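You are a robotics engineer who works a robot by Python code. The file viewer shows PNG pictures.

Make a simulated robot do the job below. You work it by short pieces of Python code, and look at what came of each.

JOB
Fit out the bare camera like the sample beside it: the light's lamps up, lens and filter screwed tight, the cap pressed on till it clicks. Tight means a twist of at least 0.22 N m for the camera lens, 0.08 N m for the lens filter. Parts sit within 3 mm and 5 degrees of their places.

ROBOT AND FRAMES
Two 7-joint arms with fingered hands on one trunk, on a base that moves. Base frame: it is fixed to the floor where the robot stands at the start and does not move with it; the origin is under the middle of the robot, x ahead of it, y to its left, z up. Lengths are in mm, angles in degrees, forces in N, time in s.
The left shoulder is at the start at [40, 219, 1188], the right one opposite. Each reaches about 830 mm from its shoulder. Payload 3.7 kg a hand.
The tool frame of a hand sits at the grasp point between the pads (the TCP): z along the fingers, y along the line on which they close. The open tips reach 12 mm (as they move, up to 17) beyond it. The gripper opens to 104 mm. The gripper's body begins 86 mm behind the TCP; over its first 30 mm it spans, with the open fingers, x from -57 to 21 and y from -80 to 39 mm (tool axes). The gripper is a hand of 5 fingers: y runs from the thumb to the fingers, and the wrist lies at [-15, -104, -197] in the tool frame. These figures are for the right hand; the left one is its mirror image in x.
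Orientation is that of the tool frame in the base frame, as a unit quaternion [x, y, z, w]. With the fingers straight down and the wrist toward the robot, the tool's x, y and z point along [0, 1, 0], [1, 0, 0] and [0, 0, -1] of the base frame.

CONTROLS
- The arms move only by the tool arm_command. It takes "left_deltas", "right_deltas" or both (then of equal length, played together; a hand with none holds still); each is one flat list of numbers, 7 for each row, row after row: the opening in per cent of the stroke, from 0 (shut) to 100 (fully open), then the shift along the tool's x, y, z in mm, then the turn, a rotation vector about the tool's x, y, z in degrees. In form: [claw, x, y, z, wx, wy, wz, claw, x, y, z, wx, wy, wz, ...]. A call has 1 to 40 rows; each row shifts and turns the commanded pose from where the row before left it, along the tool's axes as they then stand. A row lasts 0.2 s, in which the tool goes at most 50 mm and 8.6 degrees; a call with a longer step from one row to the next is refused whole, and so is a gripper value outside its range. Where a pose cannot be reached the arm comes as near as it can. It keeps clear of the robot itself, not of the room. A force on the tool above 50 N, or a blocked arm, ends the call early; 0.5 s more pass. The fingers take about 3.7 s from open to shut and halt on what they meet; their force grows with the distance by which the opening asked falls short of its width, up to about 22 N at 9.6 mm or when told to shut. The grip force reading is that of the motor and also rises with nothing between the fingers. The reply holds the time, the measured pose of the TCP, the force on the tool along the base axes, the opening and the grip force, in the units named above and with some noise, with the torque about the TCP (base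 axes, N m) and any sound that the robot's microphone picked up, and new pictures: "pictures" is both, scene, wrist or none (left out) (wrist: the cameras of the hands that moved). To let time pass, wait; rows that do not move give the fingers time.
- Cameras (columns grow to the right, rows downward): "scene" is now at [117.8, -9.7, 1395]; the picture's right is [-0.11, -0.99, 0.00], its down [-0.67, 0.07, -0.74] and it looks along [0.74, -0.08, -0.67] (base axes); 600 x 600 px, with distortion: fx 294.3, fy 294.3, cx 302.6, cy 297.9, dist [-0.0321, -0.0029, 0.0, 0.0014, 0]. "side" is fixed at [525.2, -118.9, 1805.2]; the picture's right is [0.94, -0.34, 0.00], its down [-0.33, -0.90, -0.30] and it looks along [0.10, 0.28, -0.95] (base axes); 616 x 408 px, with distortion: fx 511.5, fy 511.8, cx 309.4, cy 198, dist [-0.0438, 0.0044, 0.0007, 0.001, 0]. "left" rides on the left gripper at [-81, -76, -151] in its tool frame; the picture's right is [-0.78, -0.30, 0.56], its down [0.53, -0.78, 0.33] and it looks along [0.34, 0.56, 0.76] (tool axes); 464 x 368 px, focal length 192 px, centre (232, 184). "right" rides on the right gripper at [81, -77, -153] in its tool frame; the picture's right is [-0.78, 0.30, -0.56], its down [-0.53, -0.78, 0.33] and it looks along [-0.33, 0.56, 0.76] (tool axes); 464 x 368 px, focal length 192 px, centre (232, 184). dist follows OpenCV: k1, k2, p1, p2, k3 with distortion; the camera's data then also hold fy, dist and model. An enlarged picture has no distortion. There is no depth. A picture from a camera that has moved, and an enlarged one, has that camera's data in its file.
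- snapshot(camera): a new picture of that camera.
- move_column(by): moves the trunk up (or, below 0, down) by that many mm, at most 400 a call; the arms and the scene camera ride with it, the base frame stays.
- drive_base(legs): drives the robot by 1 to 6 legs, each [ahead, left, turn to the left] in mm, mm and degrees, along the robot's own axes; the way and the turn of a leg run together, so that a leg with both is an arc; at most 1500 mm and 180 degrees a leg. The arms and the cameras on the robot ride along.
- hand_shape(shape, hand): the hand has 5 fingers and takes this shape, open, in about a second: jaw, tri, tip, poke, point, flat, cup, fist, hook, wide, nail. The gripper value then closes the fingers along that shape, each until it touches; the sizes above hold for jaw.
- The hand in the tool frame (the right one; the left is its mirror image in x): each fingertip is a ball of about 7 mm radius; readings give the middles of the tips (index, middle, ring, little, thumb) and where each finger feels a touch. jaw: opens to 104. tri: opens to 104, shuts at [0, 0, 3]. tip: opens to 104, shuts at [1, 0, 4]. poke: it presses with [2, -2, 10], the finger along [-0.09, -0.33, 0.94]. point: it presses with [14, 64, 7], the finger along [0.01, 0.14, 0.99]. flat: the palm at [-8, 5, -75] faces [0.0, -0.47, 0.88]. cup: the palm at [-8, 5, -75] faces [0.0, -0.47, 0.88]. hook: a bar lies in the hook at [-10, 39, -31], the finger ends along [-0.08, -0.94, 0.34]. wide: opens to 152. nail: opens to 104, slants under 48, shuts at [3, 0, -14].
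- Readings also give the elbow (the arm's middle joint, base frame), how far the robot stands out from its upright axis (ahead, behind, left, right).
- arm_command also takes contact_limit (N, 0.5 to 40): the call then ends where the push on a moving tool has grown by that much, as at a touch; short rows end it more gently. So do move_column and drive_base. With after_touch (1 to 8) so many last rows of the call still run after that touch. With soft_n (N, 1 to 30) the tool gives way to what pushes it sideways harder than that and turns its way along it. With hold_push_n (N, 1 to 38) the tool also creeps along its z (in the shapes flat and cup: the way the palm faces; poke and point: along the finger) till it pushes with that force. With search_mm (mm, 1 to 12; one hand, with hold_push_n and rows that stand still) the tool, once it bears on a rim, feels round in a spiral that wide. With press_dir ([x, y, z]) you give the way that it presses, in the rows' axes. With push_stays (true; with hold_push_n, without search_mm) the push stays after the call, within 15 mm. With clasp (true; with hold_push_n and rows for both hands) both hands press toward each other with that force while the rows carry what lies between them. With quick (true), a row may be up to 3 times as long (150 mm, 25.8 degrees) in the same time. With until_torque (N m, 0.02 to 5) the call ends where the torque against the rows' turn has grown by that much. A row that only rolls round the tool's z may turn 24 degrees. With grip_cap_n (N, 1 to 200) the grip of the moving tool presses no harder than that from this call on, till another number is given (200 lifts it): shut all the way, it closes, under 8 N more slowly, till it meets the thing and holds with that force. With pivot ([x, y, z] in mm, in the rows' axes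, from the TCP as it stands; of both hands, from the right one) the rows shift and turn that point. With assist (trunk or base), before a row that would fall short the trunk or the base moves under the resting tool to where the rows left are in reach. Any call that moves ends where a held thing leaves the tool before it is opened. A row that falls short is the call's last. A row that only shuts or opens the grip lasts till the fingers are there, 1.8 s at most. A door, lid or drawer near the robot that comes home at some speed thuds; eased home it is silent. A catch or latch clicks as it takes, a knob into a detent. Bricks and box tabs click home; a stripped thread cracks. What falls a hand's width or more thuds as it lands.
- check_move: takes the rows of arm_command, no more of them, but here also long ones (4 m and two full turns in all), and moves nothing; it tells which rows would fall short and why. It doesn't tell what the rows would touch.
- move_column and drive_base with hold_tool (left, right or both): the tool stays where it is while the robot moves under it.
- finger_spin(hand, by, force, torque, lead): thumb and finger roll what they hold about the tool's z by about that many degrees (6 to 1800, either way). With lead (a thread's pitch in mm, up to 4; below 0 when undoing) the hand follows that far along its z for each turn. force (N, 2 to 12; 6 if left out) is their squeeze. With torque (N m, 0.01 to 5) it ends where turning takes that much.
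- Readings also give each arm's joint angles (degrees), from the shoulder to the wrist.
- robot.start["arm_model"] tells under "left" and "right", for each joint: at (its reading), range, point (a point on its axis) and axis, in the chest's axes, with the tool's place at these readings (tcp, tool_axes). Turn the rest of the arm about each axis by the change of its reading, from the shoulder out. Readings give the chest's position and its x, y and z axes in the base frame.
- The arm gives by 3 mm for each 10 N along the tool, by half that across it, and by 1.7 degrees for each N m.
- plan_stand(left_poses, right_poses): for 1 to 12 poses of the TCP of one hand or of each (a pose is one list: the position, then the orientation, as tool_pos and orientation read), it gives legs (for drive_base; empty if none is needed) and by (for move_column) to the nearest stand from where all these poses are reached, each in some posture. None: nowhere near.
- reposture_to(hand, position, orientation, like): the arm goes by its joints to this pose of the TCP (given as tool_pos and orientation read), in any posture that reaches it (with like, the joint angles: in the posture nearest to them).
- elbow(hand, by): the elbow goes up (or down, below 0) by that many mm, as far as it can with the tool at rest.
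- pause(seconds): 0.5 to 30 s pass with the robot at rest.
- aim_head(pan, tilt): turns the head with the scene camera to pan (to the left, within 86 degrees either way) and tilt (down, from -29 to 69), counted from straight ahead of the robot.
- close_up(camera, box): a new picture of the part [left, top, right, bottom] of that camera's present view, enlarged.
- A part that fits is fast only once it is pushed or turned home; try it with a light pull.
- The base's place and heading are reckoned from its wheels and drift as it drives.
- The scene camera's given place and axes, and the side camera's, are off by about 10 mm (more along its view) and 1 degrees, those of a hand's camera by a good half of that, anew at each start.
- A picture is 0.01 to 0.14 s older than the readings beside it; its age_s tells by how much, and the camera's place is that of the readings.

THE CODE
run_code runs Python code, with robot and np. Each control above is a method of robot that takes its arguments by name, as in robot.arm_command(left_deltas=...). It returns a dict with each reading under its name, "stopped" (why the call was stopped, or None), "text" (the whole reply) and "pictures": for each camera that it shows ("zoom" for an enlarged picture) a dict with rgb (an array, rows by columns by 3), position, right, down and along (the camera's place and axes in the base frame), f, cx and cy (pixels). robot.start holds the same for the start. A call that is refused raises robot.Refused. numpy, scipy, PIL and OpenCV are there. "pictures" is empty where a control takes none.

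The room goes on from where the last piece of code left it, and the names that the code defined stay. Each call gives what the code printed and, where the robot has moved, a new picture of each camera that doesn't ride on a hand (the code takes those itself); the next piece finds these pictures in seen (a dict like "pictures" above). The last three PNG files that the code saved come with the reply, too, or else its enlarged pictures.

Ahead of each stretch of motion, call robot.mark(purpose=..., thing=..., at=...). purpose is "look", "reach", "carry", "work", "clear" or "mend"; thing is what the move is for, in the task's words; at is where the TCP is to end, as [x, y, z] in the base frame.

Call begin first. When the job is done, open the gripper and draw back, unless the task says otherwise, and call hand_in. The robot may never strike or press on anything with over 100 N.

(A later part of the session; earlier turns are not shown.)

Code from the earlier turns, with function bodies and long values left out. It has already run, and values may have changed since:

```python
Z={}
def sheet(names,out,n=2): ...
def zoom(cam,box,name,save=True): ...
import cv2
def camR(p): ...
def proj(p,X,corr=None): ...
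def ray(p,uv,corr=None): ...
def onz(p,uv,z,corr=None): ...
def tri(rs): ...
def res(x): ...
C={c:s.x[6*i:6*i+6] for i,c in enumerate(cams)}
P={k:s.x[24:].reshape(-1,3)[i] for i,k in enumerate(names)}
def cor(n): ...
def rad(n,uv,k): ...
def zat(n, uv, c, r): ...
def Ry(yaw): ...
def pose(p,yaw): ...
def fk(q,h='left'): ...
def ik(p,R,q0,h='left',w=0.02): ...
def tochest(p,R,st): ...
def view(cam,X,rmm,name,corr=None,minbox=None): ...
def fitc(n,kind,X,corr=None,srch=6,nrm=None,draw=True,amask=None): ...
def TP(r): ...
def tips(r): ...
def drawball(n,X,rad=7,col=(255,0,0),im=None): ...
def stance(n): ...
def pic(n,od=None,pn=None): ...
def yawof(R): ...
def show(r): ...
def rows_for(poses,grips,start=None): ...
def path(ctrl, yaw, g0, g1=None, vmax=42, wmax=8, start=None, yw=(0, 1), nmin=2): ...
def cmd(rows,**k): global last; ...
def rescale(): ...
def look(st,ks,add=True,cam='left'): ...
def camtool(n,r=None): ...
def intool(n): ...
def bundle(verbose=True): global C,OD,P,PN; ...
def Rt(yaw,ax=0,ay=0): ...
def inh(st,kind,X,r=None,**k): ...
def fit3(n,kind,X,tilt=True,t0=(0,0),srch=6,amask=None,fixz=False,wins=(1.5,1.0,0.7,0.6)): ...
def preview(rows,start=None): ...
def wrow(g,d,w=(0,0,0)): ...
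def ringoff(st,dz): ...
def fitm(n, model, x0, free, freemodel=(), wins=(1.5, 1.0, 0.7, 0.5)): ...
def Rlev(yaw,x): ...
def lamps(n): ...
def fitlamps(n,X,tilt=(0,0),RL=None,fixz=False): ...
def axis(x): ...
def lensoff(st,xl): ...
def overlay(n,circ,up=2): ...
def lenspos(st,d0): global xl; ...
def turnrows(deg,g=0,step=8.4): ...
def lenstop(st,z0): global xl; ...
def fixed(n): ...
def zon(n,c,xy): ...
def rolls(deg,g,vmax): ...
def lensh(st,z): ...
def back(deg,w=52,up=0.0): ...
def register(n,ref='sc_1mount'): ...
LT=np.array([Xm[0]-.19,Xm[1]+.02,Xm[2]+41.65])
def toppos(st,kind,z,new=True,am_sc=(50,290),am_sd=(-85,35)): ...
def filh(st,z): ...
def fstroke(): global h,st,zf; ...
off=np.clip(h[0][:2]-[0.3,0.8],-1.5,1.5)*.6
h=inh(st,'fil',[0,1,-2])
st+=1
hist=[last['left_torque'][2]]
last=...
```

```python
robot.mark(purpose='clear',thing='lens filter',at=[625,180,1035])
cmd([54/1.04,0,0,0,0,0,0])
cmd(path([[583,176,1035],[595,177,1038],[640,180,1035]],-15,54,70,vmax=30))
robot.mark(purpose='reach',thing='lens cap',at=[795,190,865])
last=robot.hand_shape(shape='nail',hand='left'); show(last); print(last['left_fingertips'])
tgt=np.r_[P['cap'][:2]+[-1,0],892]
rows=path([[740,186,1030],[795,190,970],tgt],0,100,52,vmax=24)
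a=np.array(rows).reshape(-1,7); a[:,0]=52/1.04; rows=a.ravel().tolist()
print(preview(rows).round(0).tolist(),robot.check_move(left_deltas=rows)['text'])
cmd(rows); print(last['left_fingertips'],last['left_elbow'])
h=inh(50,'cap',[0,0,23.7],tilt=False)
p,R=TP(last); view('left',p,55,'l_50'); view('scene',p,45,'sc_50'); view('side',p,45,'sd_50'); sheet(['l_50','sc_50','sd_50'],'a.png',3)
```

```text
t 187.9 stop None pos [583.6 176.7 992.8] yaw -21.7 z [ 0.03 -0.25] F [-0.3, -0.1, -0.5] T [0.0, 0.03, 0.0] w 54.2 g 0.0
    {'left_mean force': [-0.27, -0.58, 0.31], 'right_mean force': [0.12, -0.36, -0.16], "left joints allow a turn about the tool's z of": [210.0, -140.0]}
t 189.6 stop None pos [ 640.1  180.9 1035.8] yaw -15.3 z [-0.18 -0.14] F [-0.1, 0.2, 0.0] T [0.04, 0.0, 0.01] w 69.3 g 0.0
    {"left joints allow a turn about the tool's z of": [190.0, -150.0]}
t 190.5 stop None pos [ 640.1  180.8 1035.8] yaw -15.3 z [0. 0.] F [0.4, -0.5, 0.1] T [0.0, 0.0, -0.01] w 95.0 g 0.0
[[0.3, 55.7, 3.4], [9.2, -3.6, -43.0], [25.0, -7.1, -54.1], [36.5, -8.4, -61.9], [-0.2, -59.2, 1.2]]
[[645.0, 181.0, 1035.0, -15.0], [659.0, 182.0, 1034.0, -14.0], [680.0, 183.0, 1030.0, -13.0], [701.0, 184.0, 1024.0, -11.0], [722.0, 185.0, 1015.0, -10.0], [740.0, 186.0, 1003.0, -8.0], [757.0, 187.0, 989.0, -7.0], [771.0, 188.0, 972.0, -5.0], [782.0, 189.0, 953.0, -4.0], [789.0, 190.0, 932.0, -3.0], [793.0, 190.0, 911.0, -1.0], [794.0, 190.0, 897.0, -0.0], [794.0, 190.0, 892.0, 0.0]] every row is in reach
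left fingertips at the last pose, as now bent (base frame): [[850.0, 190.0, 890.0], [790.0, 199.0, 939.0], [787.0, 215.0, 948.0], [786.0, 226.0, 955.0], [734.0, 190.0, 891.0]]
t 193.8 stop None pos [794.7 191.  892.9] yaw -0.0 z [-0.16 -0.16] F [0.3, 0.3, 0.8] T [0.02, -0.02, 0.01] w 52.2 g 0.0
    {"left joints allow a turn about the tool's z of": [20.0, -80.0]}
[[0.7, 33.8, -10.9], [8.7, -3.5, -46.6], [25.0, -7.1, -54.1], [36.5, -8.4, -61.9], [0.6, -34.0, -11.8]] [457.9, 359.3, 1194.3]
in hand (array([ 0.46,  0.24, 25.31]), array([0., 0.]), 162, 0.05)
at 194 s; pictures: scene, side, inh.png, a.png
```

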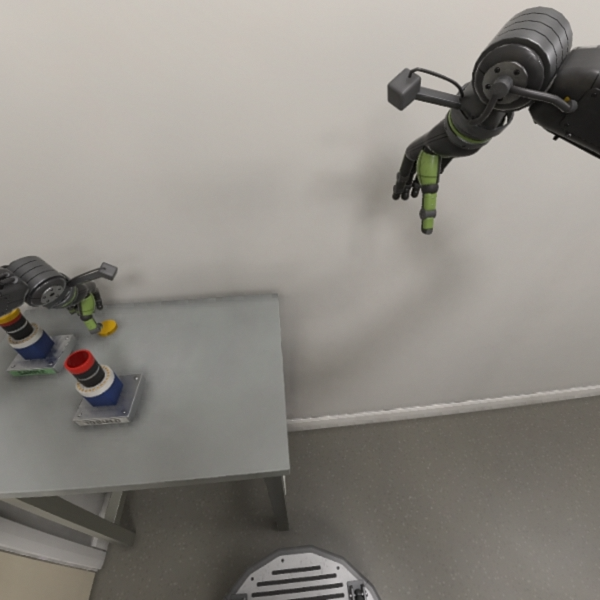

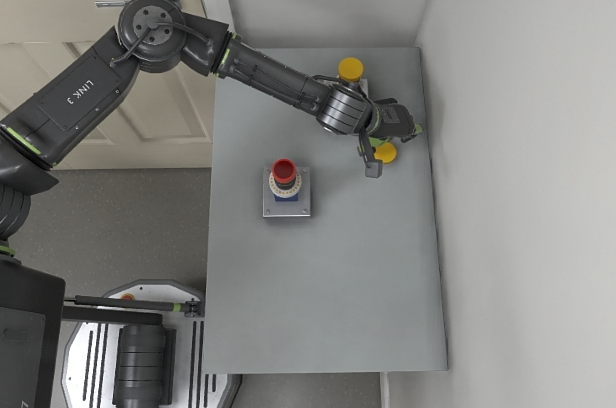

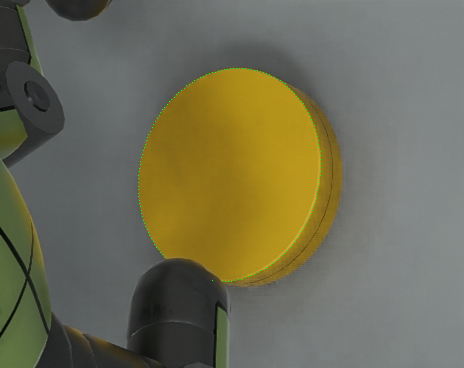

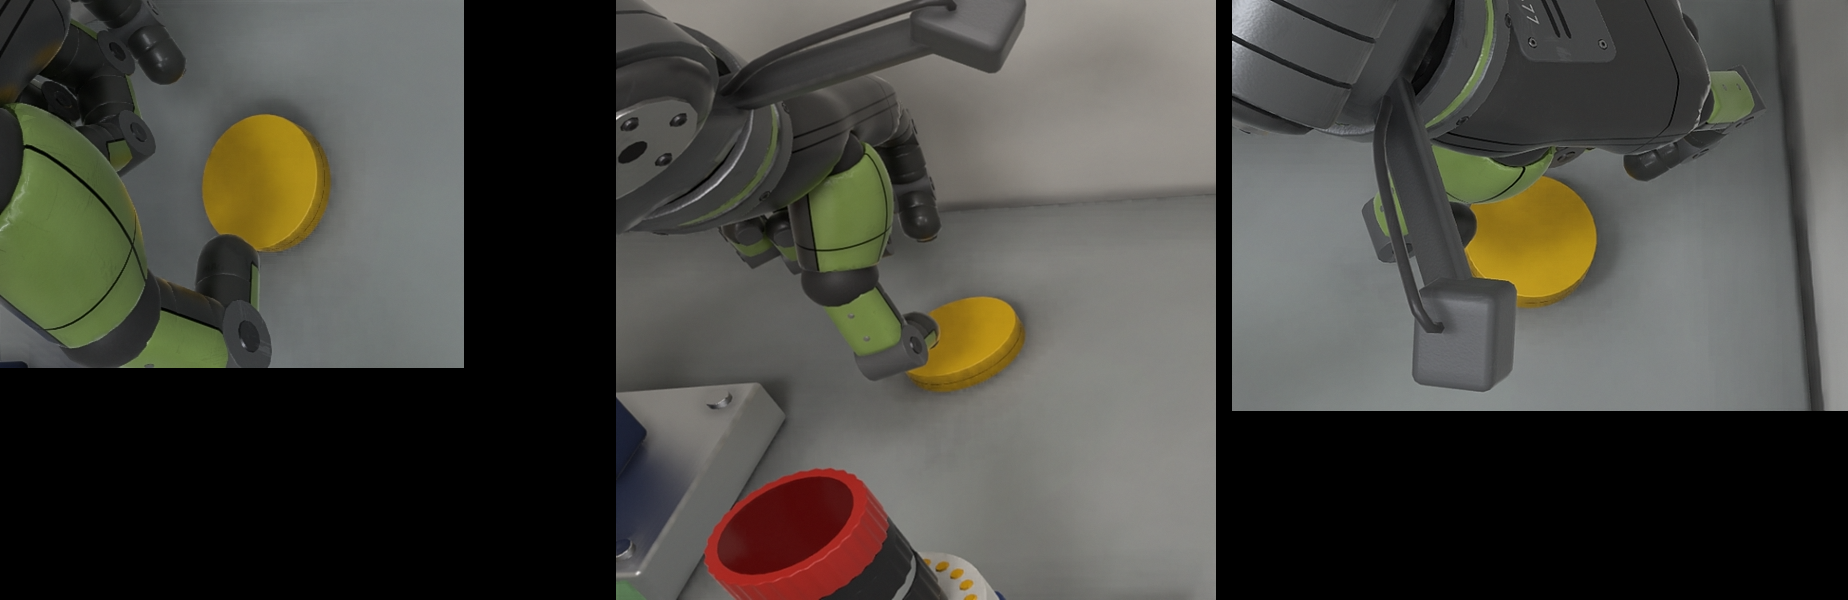

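```python
print(last['left_joint angles'])
g=52/1.04
rows=[g,0,-.5,6,0,0,0, g,0,-.4,13,0,0,0, g,0,0,9,0,0,0, g,0,0,3,0,0,0]
c=robot.check_move(left_deltas=rows+[g,0,0,10,0,0,0])['text']; print(c)
assert c.startswith('every')
cmd(rows)
cmd([g,0,0,1.5,0,0,0]*5,contact_limit=2.5)
cmd([g,0,0,0,0,0,0]*3,hold_push_n=3)
print(last['left_fingertips'])
h=inh(51,'cap',[0,1,-13])
p,R=TP(last); p=p+[0,0,12]; view('left',p,45,'l_51'); view('scene',p,45,'sc_51'); view('side',p,45,'sd_51'); sheet(['l_51','sc_51','sd_51'],'a.png',3)
```

```text
[95.0, 51.9, -117.0, 72.1, 68.2, -43.0, 56.6]
every row is in reach
left fingertips at the last pose, as now bent (base frame): [[827.0, 190.0, 863.0], [789.0, 199.0, 899.0], [786.0, 215.0, 907.0], [785.0, 226.0, 914.0], [760.0, 190.0, 864.0]]
t 195.0 stop None pos [793.3 191.8 862.4] yaw -0.0 z [-0.16 -0.16] F [0.3, 0.3, -0.7] T [0.01, -0.02, -0.01] w 52.2 g 0.0
    {"left joints allow a turn about the tool's z of": [20.0, -80.0]}
t 196.7 stop stopped in row 5 (left hand): the force on the tool changed by as much as was asked; the commanded pose now lies on the row's line, as far along as the tool got pos [794.4 189.  857.2] yaw -0.0 z [-0.08 -0.24] F [0.4, 0.6, 3.3] T [0.01, -0.07, 0.0] w 52.4 g 0.0
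    {'left_touch': [[-3.2, 31.3, -1.8], None, None, None, None], "left joints allow a turn about the tool's z of": [20.0, -80.0], 'stopped in row 5 (left hand)': "the force on the tool changed by as much as was asked; the commanded pose now lies on the row's line, as far along as the tool got"}
t 197.4 stop None pos [794.3 189.  857.3] yaw -0.0 z [-0.08 -0.24] F [1.0, 2.0, 3.1] T [-0.02, -0.08, -0.02] w 52.4 g 0.2
    {'left_mean force': [0.77, 0.43, 2.85], 'left_touch': [[-3.6, 31.1, -2.5], None, None, None, None], 'right_mean force': [-0.11, 0.0, 0.27], "left joints allow a turn about the tool's z of": [20.0, -80.0]}
[[0.7, 33.8, -10.9], [8.7, -3.5, -46.6], [25.0, -7.1, -54.1], [36.5, -8.4, -61.9], [0.6, -34.0, -11.8]]
in hand (array([ 0.73,  0.72, -9.99]), array([0.59, 0.08]), 153, 0.056)
at 197 s; pictures: scene, side, inh.png, a.png
```

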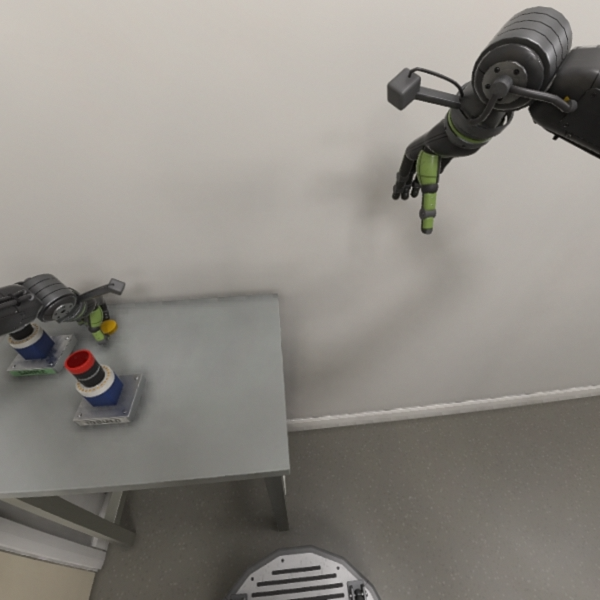

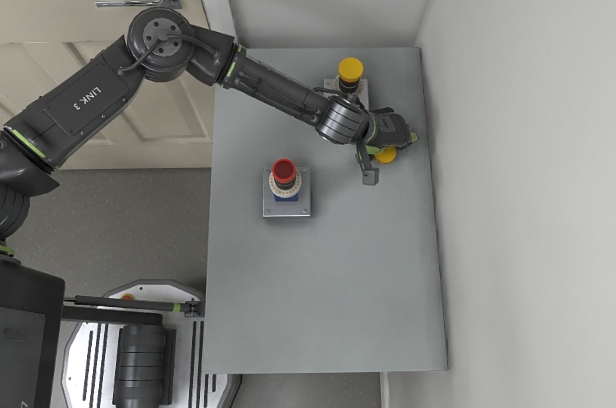

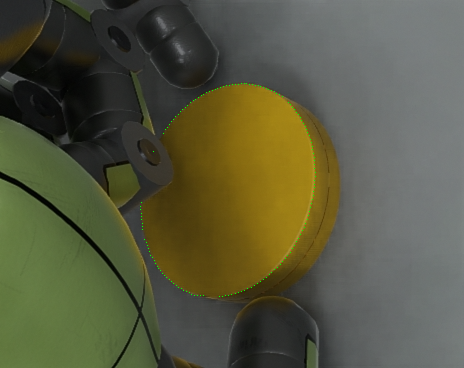

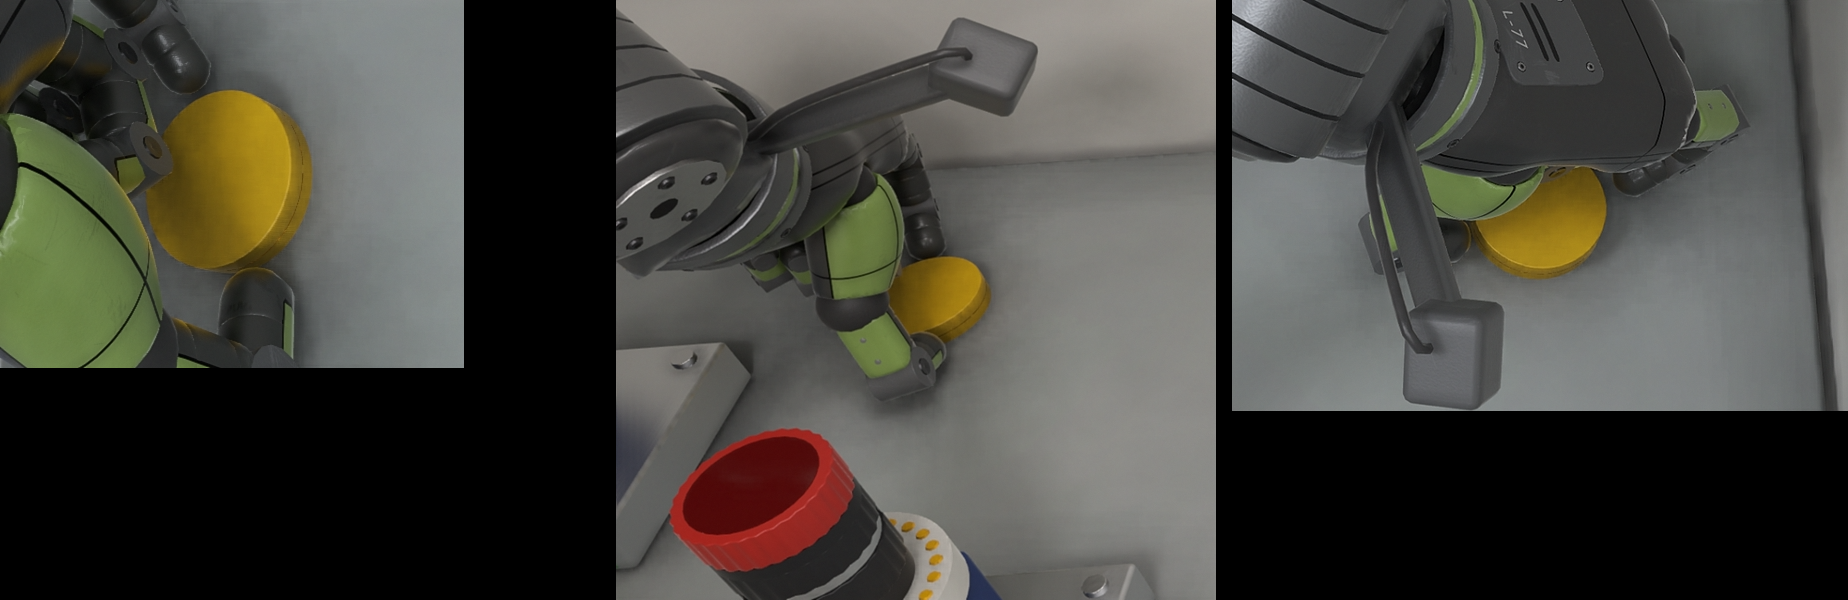

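```python
cmd([g,0,0,0,-1.0,0,0, g,0,0,0,0,0,0],hold_push_n=3,pivot=[0,31,-2])
print(last['left_fingertips']); h=inh(52,'cap',[0,1,-10])
```

```text
t 198.1 stop None pos [792.9 189.2 856.3] yaw 0.3 z [1.38 0.08] F [-0.5, 0.0, 3.4] T [0.01, 0.11, 0.02] w 51.1 g 0.0
    {'left_touch': [None, None, None, None, [2.7, -29.3, -4.1]], "left joints allow a turn about the tool's z of": [20.0, -80.0]}
[[0.7, 33.8, -10.9], [8.7, -3.5, -46.6], [25.0, -7.1, -54.1], [36.5, -8.4, -61.9], [0.6, -34.0, -11.8]]
in hand (array([  0.94,   1.66, -10.38]), array([ 0.33, -1.14]), 155, 0.059)
at 198 s; pictures: scene, side, inh.png
```

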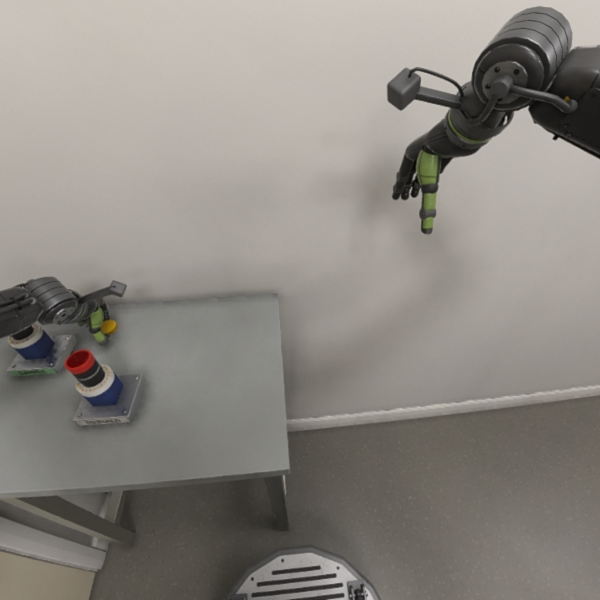

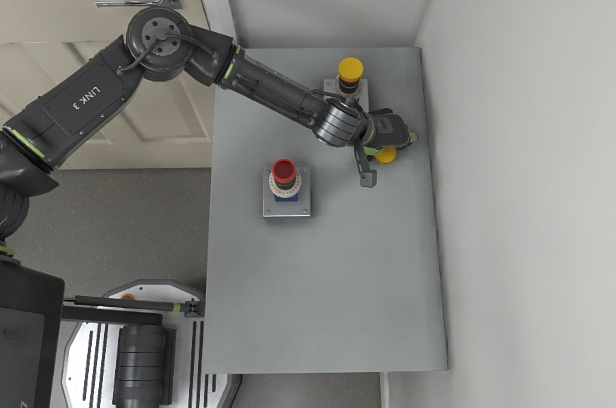

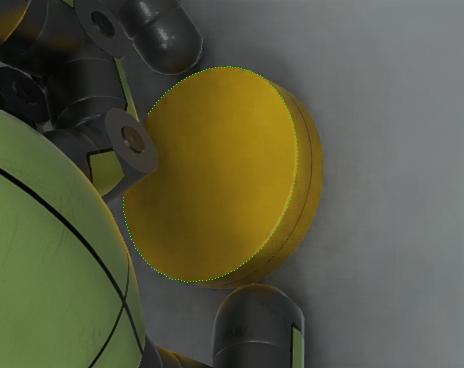

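```python
cmd([0,0,0,0,0,0,0]*2,hold_push_n=3,grip_cap_n=4)
print(last['left_fingertips']); h=inh(53,'cap',[0,1,-10])
if last['left_grasp_force']>2:
    robot.mark(purpose='carry',thing='lens cap',at=[583.5,176.5,992])
    cmd([0,0,0,-4,0,0,0]*2)
    print(last['left_fingertips']); h=inh(54,'cap',[0,1,-10])
p,R=TP(last); p=p+[0,0,12]; view('left',p,45,'l_51'); view('scene',p,45,'sc_51'); view('side',p,45,'sd_51'); sheet(['l_51','sc_51','sd_51'],'a.png',3)
```

```text
t 199.9 stop None pos [793.6 190.1 852.8] yaw 0.3 z [1.38 0.08] F [-0.8, 1.1, 2.7] T [0.01, 0.03, -0.01] w 40.3 g 4.3
    {'left_mean force': [-0.42, 0.42, 3.29], 'left_touch': [[-2.1, 21.9, -14.3], None, None, None, [-1.1, -24.2, -12.0]], 'right_mean force': [-0.11, -0.29, 0.11], "left joints allow a turn about the tool's z of": [10.0, -80.0]}
[[-1.9, 26.5, -13.5], [7.9, -2.6, -55.4], [25.5, -5.2, -62.2], [36.8, -5.9, -68.0], [-0.9, -28.1, -15.9]]
in hand (array([ -0.17,   1.74, -14.17]), array([ 0.48, -1.15]), 122, 0.063)
t 200.7 stop None pos [793.  189.2 859.5] yaw 0.3 z [1.38 0.08] F [1.3, 0.4, -0.2] T [0.03, -0.03, 0.02] w 40.0 g 4.0
    {'left_touch': [[-1.1, 21.8, -14.4], None, None, None, [-1.6, -22.3, -14.3]], "left joints allow a turn about the tool's z of": [20.0, -80.0]}
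[[-1.9, 26.5, -13.5], [7.9, -2.6, -55.4], [25.5, -5.2, -62.2], [36.8, -5.9, -68.0], [-2.2, -27.0, -14.9]]
in hand (array([ -0.38,   1.67, -13.7 ]), array([ 0.3 , -1.38]), 111, 0.061)
at 201 s; pictures: scene, side, inh.png, a.png
```

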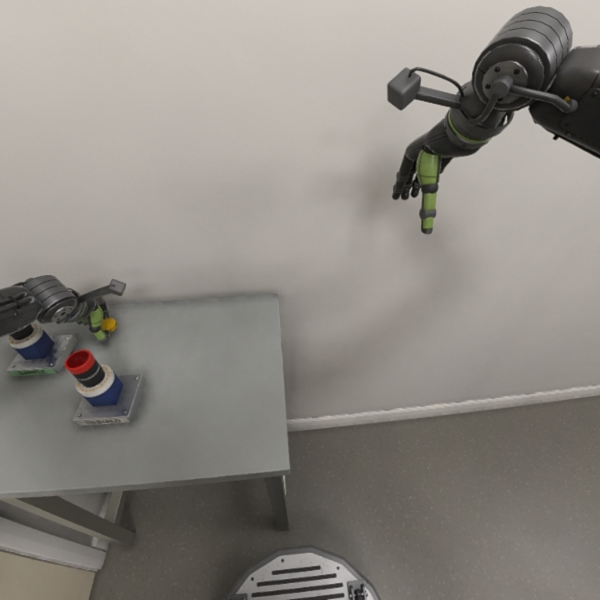

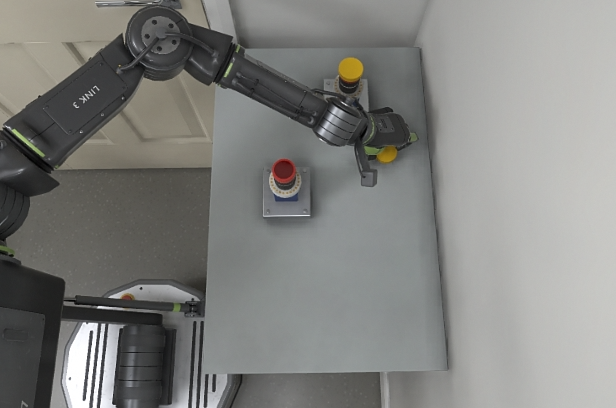

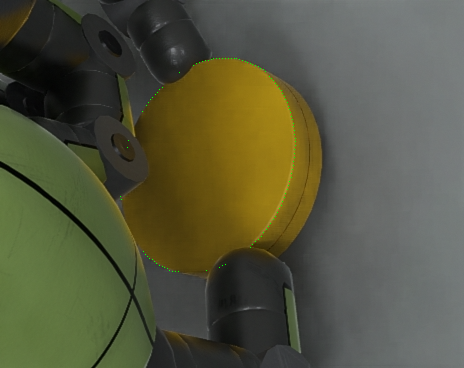

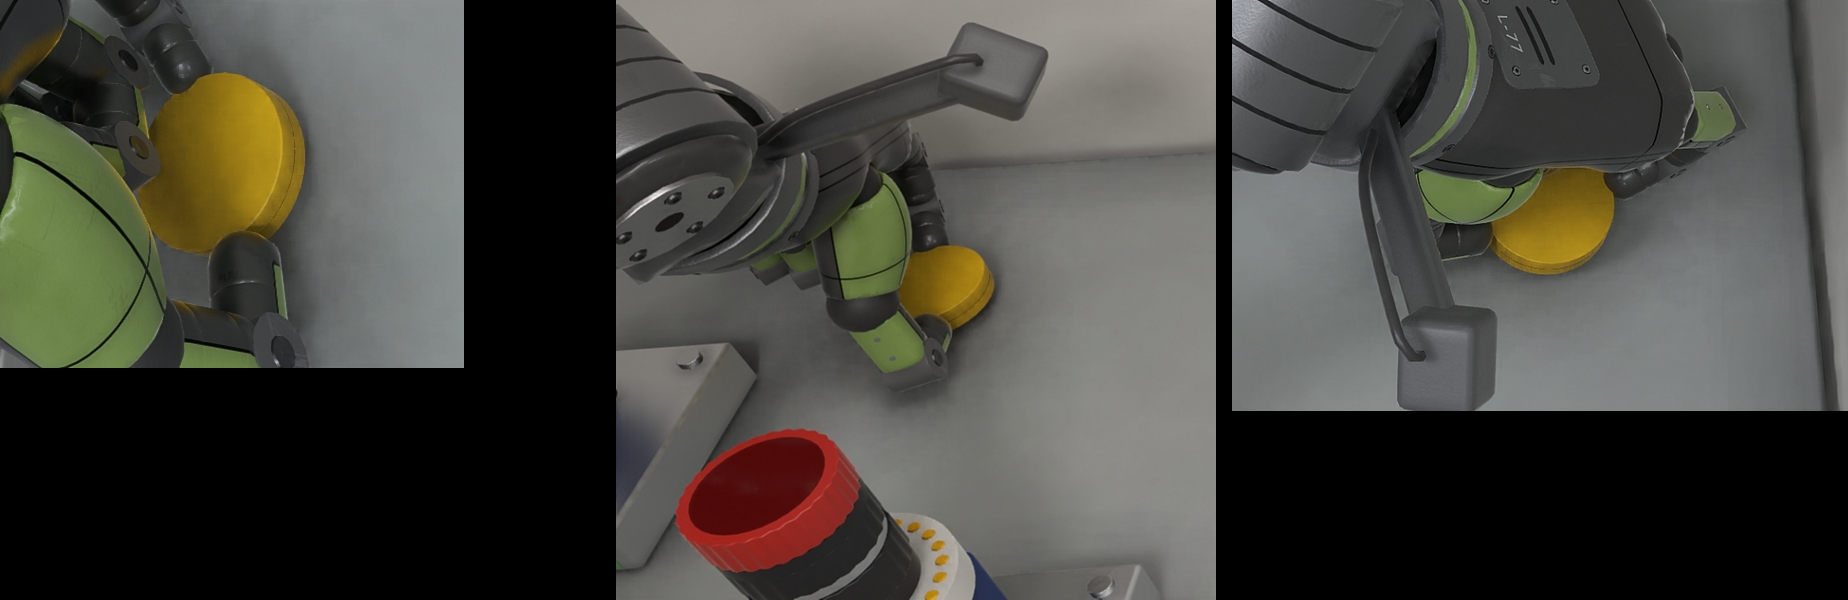

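```python
def capin(st):
    h=inh(st,'cap',[0,1.5,-13.7]); f=fit3(f'l_{st}caphT','cap',[-.38,1.67,-13.7],fixz=True,tilt=False,t0=(.3,-1.38),srch=0); print('   fixed',f); return h
print(fit3('l_54caphT','cap',[-.38,1.67,-13.7],fixz=True,tilt=False,t0=(.3,-1.38),srch=0))
cmd([0,0,0,-6,0,0,0]+[0,0,0,-8,0,0,0]*2)
h=capin(55)
```

```text
(array([ -0.38,   1.67, -13.7 ]), array([ 0.3 , -1.38]), 110, 0.061)
t 201.6 stop None pos [792.9 189.6 882. ] yaw 0.3 z [1.3 0. ] F [0.2, 0.6, 0.6] T [-0.04, 0.03, 0.02] w 40.0 g 4.0
    {'left_touch': [[-0.3, 21.6, -13.3], None, None, None, [-2.8, -22.0, -15.0]], "left joints allow a turn about the tool's z of": [20.0, -80.0]}
in hand (array([ -1.84,   0.25, -13.97]), array([4.87, 3.02]), 76, 0.088)
   fixed (array([ -0.39,   1.65, -13.7 ]), array([ 0.3 , -1.38]), 92, 0.067)
at 202 s; pictures: scene, side, inh.png
```

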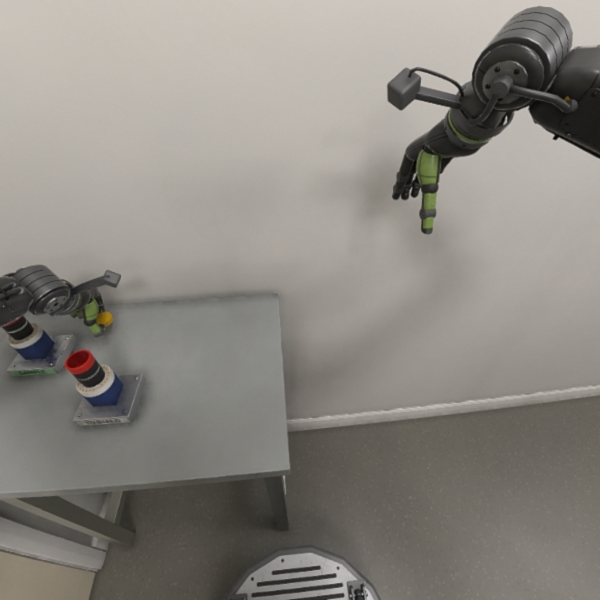

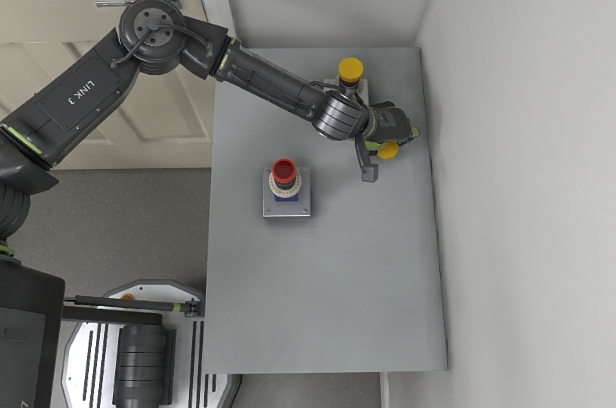

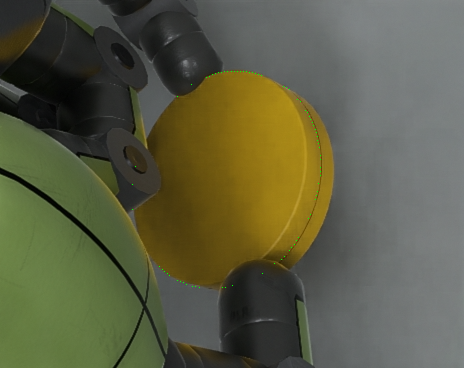

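```python
MC=[[22.05,0,1,-25,115,1],[22.05,9.8,1,150,280,1]]
x,MC=fitm('l_51caphT',MC,[.73,.72,-9.99,.4,.1],[1,1,1,0,0],[(1,1)],wins=(1,.7,.5))
x,_=fitm('l_52caphT',MC,[.94,1.66,-10.38,.3,-1.2],[1,1,1,1,1],wins=(1,.7,.5))
for n in ['l_53caphT','l_54caphT','l_55caphT']:
    xc,_=fitm(n,MC,[-.38,1.67,-13.7,.3,-1.38],[1,1,1,1,1],wins=(1,.7,.5))
a,b=Z['l_54caph'],Z['l_55caph']; k=b['f']/a['f']
w=cv2.warpAffine(a['rgb'],np.array([[k,0,b['cx']-k*a['cx']],[0,k,b['cy']-k*a['cy']]]),(464,368))
Z['df']={'rgb':np.clip(128+3*(w.astype(int)-b['rgb']),0,255).astype(np.uint8)}; sheet(['l_55caphT_d','df'],'a.png')
```

```text
l_51caphT [  0.51   0.53 -10.25   0.4    0.1 ] [52 62] 0.034 [[22.05, 0.0], [22.05, 9.66]]
l_52caphT [  0.71   1.43 -10.71   0.04  -1.04] [53 63] 0.032 
l_53caphT [ -0.57   1.29 -14.85   0.21  -1.48] [31 56] 0.055 
l_54caphT [ -0.48   1.7  -13.55   0.47  -1.16] [34 56] 0.052 
l_55caphT [ -0.43   1.72 -13.49   0.27  -1.14] [33 56] 0.045
at 202 s; pictures: a.png
```

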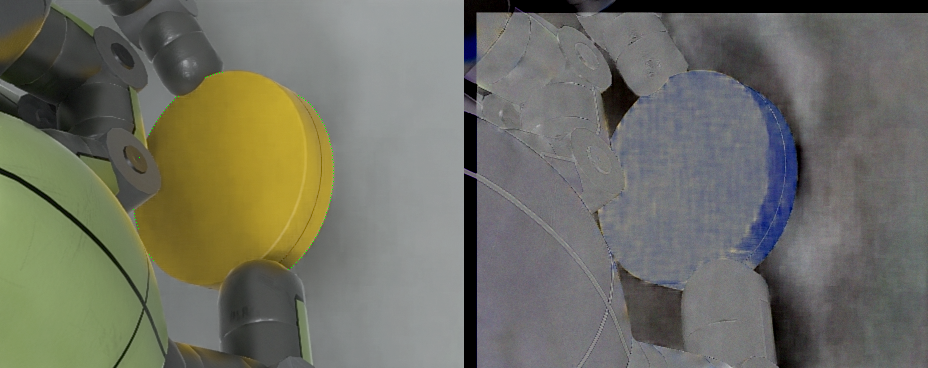

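```python
FT=LT+[0,0,13.1]
Q=Rt(-55,-1.35,0); tgt=np.r_[583.4,176.6,FT[2]+9.8+7]-Q@np.array([-.5,.45,-14.5])
rows=path([[793,190,1000],[720,185,1035],[590,177,1030],tgt],Q,0,vmax=15,yw=(.4,1))
pv=preview(rows); print(np.c_[np.linalg.norm(pv[:,:2]-LT[:2],axis=1),pv[:,2]+4,pv[:,3]].round(0).tolist(),robot.check_move(left_deltas=rows)['text'][:40])
cmd(rows)
def capin(st):
    global xc
    p,R=TP(last); n=f'l_{st}'; view('left',p+R@np.array([0,0,-5.]),40,n); intool(n)
    xc,_=fitm(n+'T',MC,xc,[1]*5,wins=(1,.7,.5)); return n+'T_d'
a=capin(56)
view('scene',FT+[0,0,-30],52,'sc_56'); view('side',FT,45,'sd_56'); sheet([a,'sc_56','sd_56'],'a.png',3)
```

```text
[[209.0, 889.0, 0.0], [209.0, 898.0, 0.0], [207.0, 913.0, 0.0], [205.0, 927.0, 0.0], [201.0, 941.0, 0.0], [196.0, 955.0, 0.0], [189.0, 967.0, 0.0], [180.0, 979.0, 0.0], [170.0, 989.0, 0.0], [159.0, 998.0, -2.0], [146.0, 1006.0, -7.0], [133.0, 1012.0, -11.0], [119.0, 1017.0, -16.0], [105.0, 1020.0, -20.0], [91.0, 1023.0, -24.0], [77.0, 1024.0, -29.0], [62.0, 1024.0, -33.0], [48.0, 1024.0, -38.0], [33.0, 1022.0, -42.0], [19.0, 1018.0, -47.0], [6.0, 1011.0, -51.0], [1.0, 1005.0, -54.0], [1.0, 1002.0, -55.0]] every row is in reach
left fingertips at
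t 206.5 stop None pos [585.2 177.5 998.9] yaw -55.0 z [ 0.67 -1.35] F [-0.4, -0.9, -0.1] T [-0.03, -0.01, 0.0] w 40.0 g 4.2
    {'left_touch': [[-0.8, 21.6, -14.3], None, None, None, [-2.1, -22.0, -14.8]], "left joints allow a turn about the tool's z of": [170.0, -160.0]}
l_56T [ -0.46   1.71 -13.49   0.31  -1.1 ] [35 53] 0.058
at 207 s; pictures: scene, side, a.png
```

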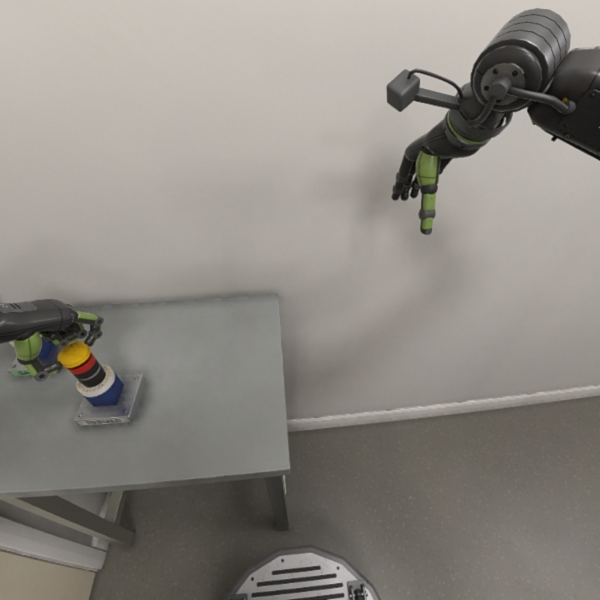

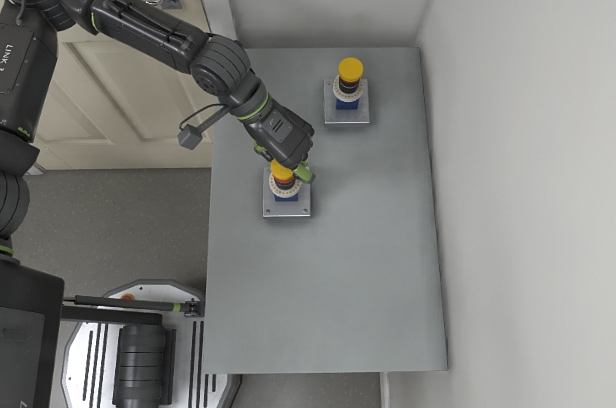

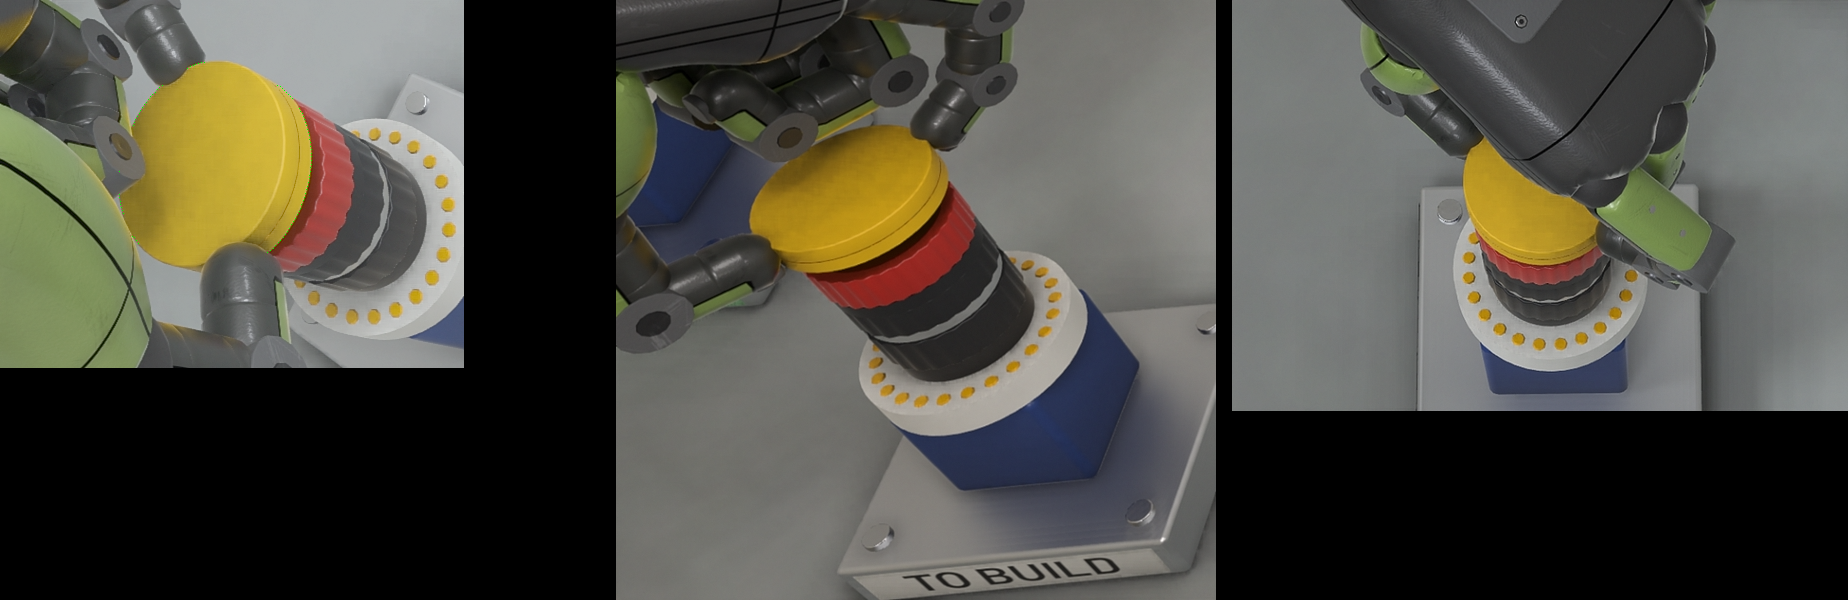

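```python
def cappos(st,d0,new=True,tilt=False,sd=((150,200),(215,290))):
    if new: view('scene',FT+[0,0,-33],54,f'sc_{st}'); view('side',FT,45,f'sd_{st}')
    n=register(f'sc_{st}'); top=FT+d0
    y,_=fitm(n,[[22.05,0,1,-35,100,1],[22.05,-9.66,1,140,285,1]],np.r_[top,0,0],[1,1,0,tilt,tilt],wins=(2.5,1.5,1,.7))
    y2,_=fitm(f'sd_{st}',[[22.05,0,1,*sd[0],1],[22.05,-9.66,1,*sd[1],1]],np.r_[top,0,0],[1,1,0,0,0],wins=(2.5,1.5,1,.7))
    X,e=tri([ray(Z[n],proj(Z[n],y[:3],C['sc'])[0],C['sc']),ray(Z[f'sd_{st}'],proj(Z[f'sd_{st}'],y2[:3],C['sd'])[0],C['sd'])])
    print('cap top - filter top',(X-FT).round(2),e); sheet([n+'_d',f'sd_{st}_d'],'a.png',2); return X-FT
SD=((130,168),(172,285))
d=cappos(56,np.array([1,1,17]),new=False,tilt=True,sd=SD)
p,R=TP(last); dn=R.T@[0,0,-1]; print(np.degrees(dn[:2]))
```

```text
reg [[0.5, -0.1], [0.6, -0.4], [0.5, -0.1]]
sc_56R [ 5.85670e+02  1.77280e+02  1.01235e+03 -0.00000e+00 -3.50000e-01] [56 73] 0.058 
sd_56 [ 585.5   177.13 1012.35    0.      0.  ] [15 56] 0.048 
cap top - filter top [ 1.    0.71 17.16] [0.1, 0.1]
[ 0.22955177 -1.48882358]
at 207 s; pictures: a.png
```

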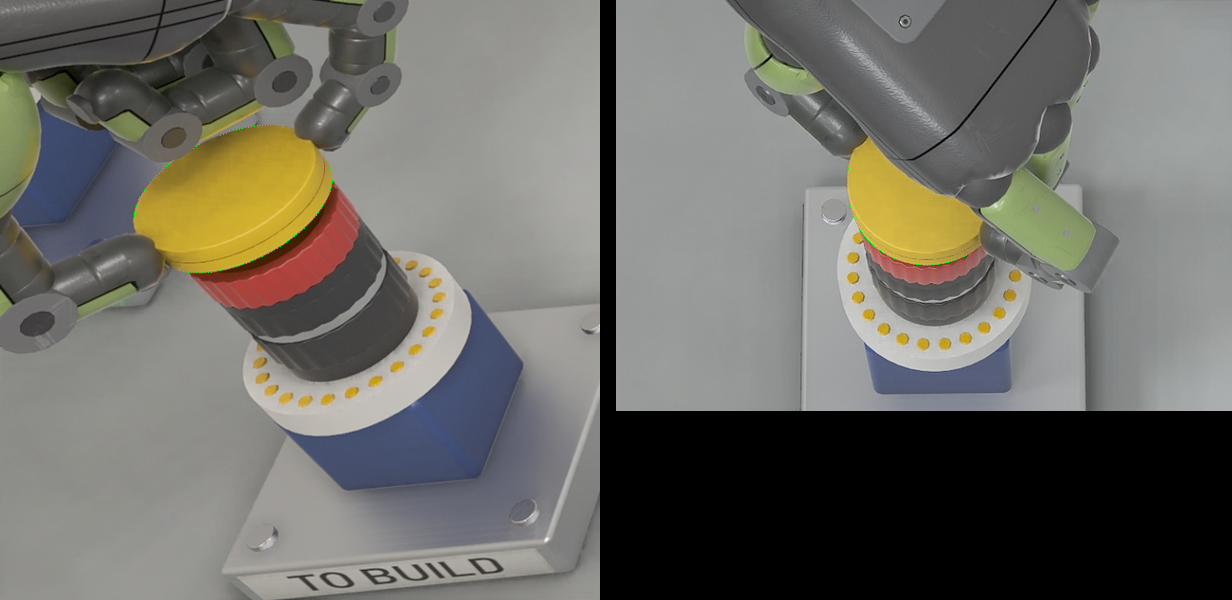

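```python
cmd(wrow(0,[-1.0,-.7,-3.2])+wrow(0,[0,0,-2.8]))
d=cappos(57,np.array([0,0,11.1]),sd=SD)
if np.hypot(*d[:2])<1.0:
    cmd(wrow(0,[-d[0]*.8,-d[1]*.8,-.8])+wrow(0,[0,0,-.8])*8,contact_limit=2.5)
    a=capin(58); d=cappos(58,np.array([0,0,8]),tilt=True,sd=SD); sheet([a,'sc_58R_d','sd_58_d'],'a.png',3)
```

```text
t 207.2 stop None pos [582.3 176.5 990.9] yaw -55.0 z [ 0.52 -1.28] F [-0.4, -0.1, 0.3] T [0.04, 0.01, -0.03] w 40.0 g 4.0
    {'left_touch': [[-0.6, 21.8, -14.0], None, None, None, [-2.2, -22.0, -15.9]], "left joints allow a turn about the tool's z of": [170.0, -160.0]}
reg [[0.5, 0.2], [0.8, -0.2], [0.3, 0.0]]
sc_57R [ 583.98  176.43 1006.45    0.      0.  ] [52 72] 0.063 
sd_57 [ 583.94  174.11 1006.45    0.      0.  ] [ 0 27] 0.102 
cap top - filter top [-0.7  -1.18 11.1 ] [1.1, 1.1]
at 207 s; pictures: scene, side, a.png
```

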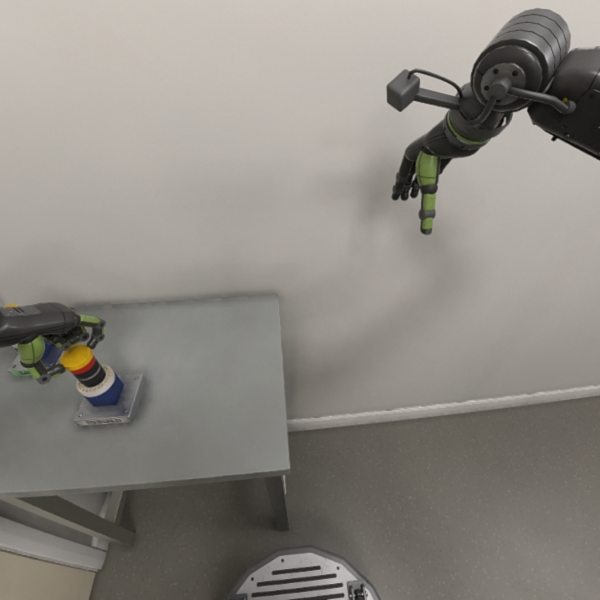

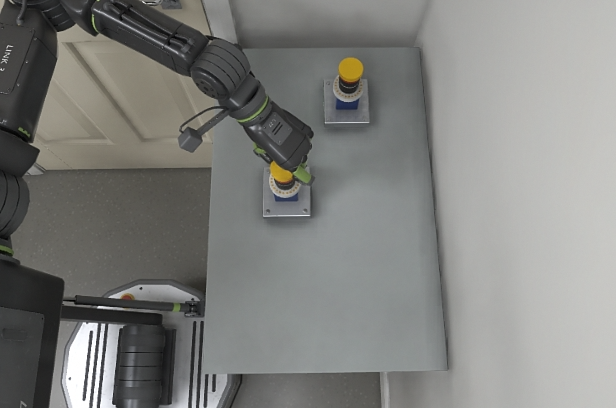

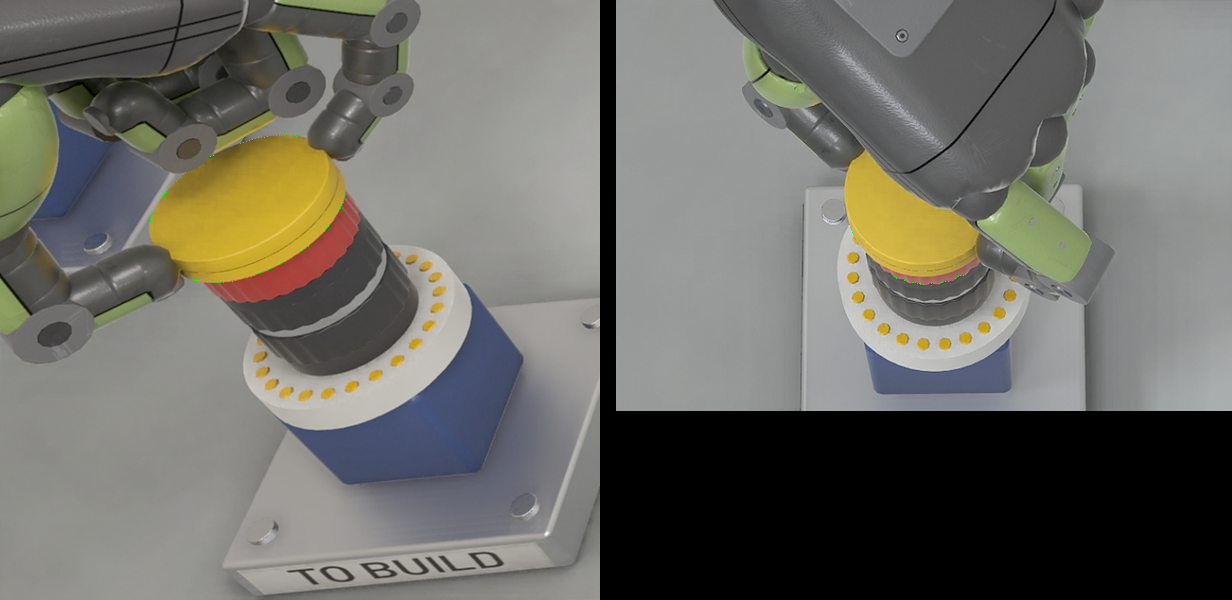

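```python
def yel(n):
    z=dict(Z[n]); im=z['rgb'].copy(); im[...,0]=im[...,1]; z['rgb']=im; Z[n+'Y']=z; return n+'Y'
def capfit(nsc,nsd,top,tilt=False,sd=SD,sc=((-35,100),(140,285))):
    n=yel(nsc); m=yel(nsd)
    y,_=fitm(n,[[22.05,0,1,*sc[0],1],[22.05,-9.66,1,*sc[1],1]],np.r_[top,0,0],[1,1,0,tilt,tilt],wins=(2.5,1.5,1,.7))
    y2,_=fitm(m,[[22.05,0,1,*sd[0],1],[22.05,-9.66,1,*sd[1],1]],np.r_[top,y[3:]],[1,1,0,0,0],wins=(1.5,1,.7))
    X,e=tri([ray(Z[n],proj(Z[n],y[:3],C['sc'])[0],C['sc']),ray(Z[m],proj(Z[m],y2[:3],C['sd'])[0],C['sd'])]); return X,e
def cappos(st,d0,new=True,**k):
    if new: view('scene',FT+[0,0,-33],54,f'sc_{st}'); view('side',FT,45,f'sd_{st}')
    X,e=capfit(register(f'sc_{st}'),f'sd_{st}',FT+d0,**k); print('cap top - filter top',(X-FT).round(2),e); sheet([f'sc_{st}',f'sd_{st}'],'a.png',2); return X-FT
np.set_printoptions(suppress=True)
d=cappos(57,np.array([0,0,11.1]),new=False)
if np.hypot(*d[:2])<1.0:
    cmd(wrow(0,[-d[0]*.8,-d[1]*.8,-.8])+wrow(0,[0,0,-.8])*8,contact_limit=2.5)
    a=capin(58); d=cappos(58,np.array([0,0,8]),tilt=True); sheet([a,'sc_58','sd_58'],'a.png',3)
```

```text
reg [[0.5, 0.2], [0.8, -0.2], [0.3, 0.0]]
sc_57RY [ 583.94  176.4  1006.45    0.      0.  ] [51 73] 0.055 
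sd_57Y [ 584.    176.28 1006.45    0.      0.  ] [16 53] 0.044 
cap top - filter top [-0.49 -0.06 11.04] [0.1, 0.1]
t 209.7 stop stopped in row 9 (left hand): the force on the tool changed by as much as was asked; the commanded pose now lies on the row's line, as far along as the tool got pos [584.1 175.7 987.1] yaw -54.8 z [ 0.74 -1.21] F [-0.4, 0.2, 0.4] T [-0.03, 0.0, -0.01] w 40.5 g 4.4
    {'left_touch': [[-2.0, 22.3, -14.1], None, None, None, [-1.7, -21.3, -14.1]], "left joints allow a turn about the tool's z of": [170.0, -160.0], 'stopped in row 9 (left hand)': "the force on the tool changed by as much as was asked; the commanded pose now lies on the row's line, as far along as the tool got"}
l_58T [ -1.04   1.06 -15.54   0.32  -2.04] [33 53] 0.054 
reg [[0.4, 0.1], [0.6, -0.4], [0.6, -0.0]]
sc_58RY [ 583.64  175.71 1003.35    0.31    0.06] [46 71] 0.076 
sd_58Y [ 584.61  175.74 1003.35    0.31    0.06] [16 53] 0.052 
cap top - filter top [ 0.2  -0.24  7.  ] [0.1, 0.1]
at 210 s; pictures: scene, side, a.png
```

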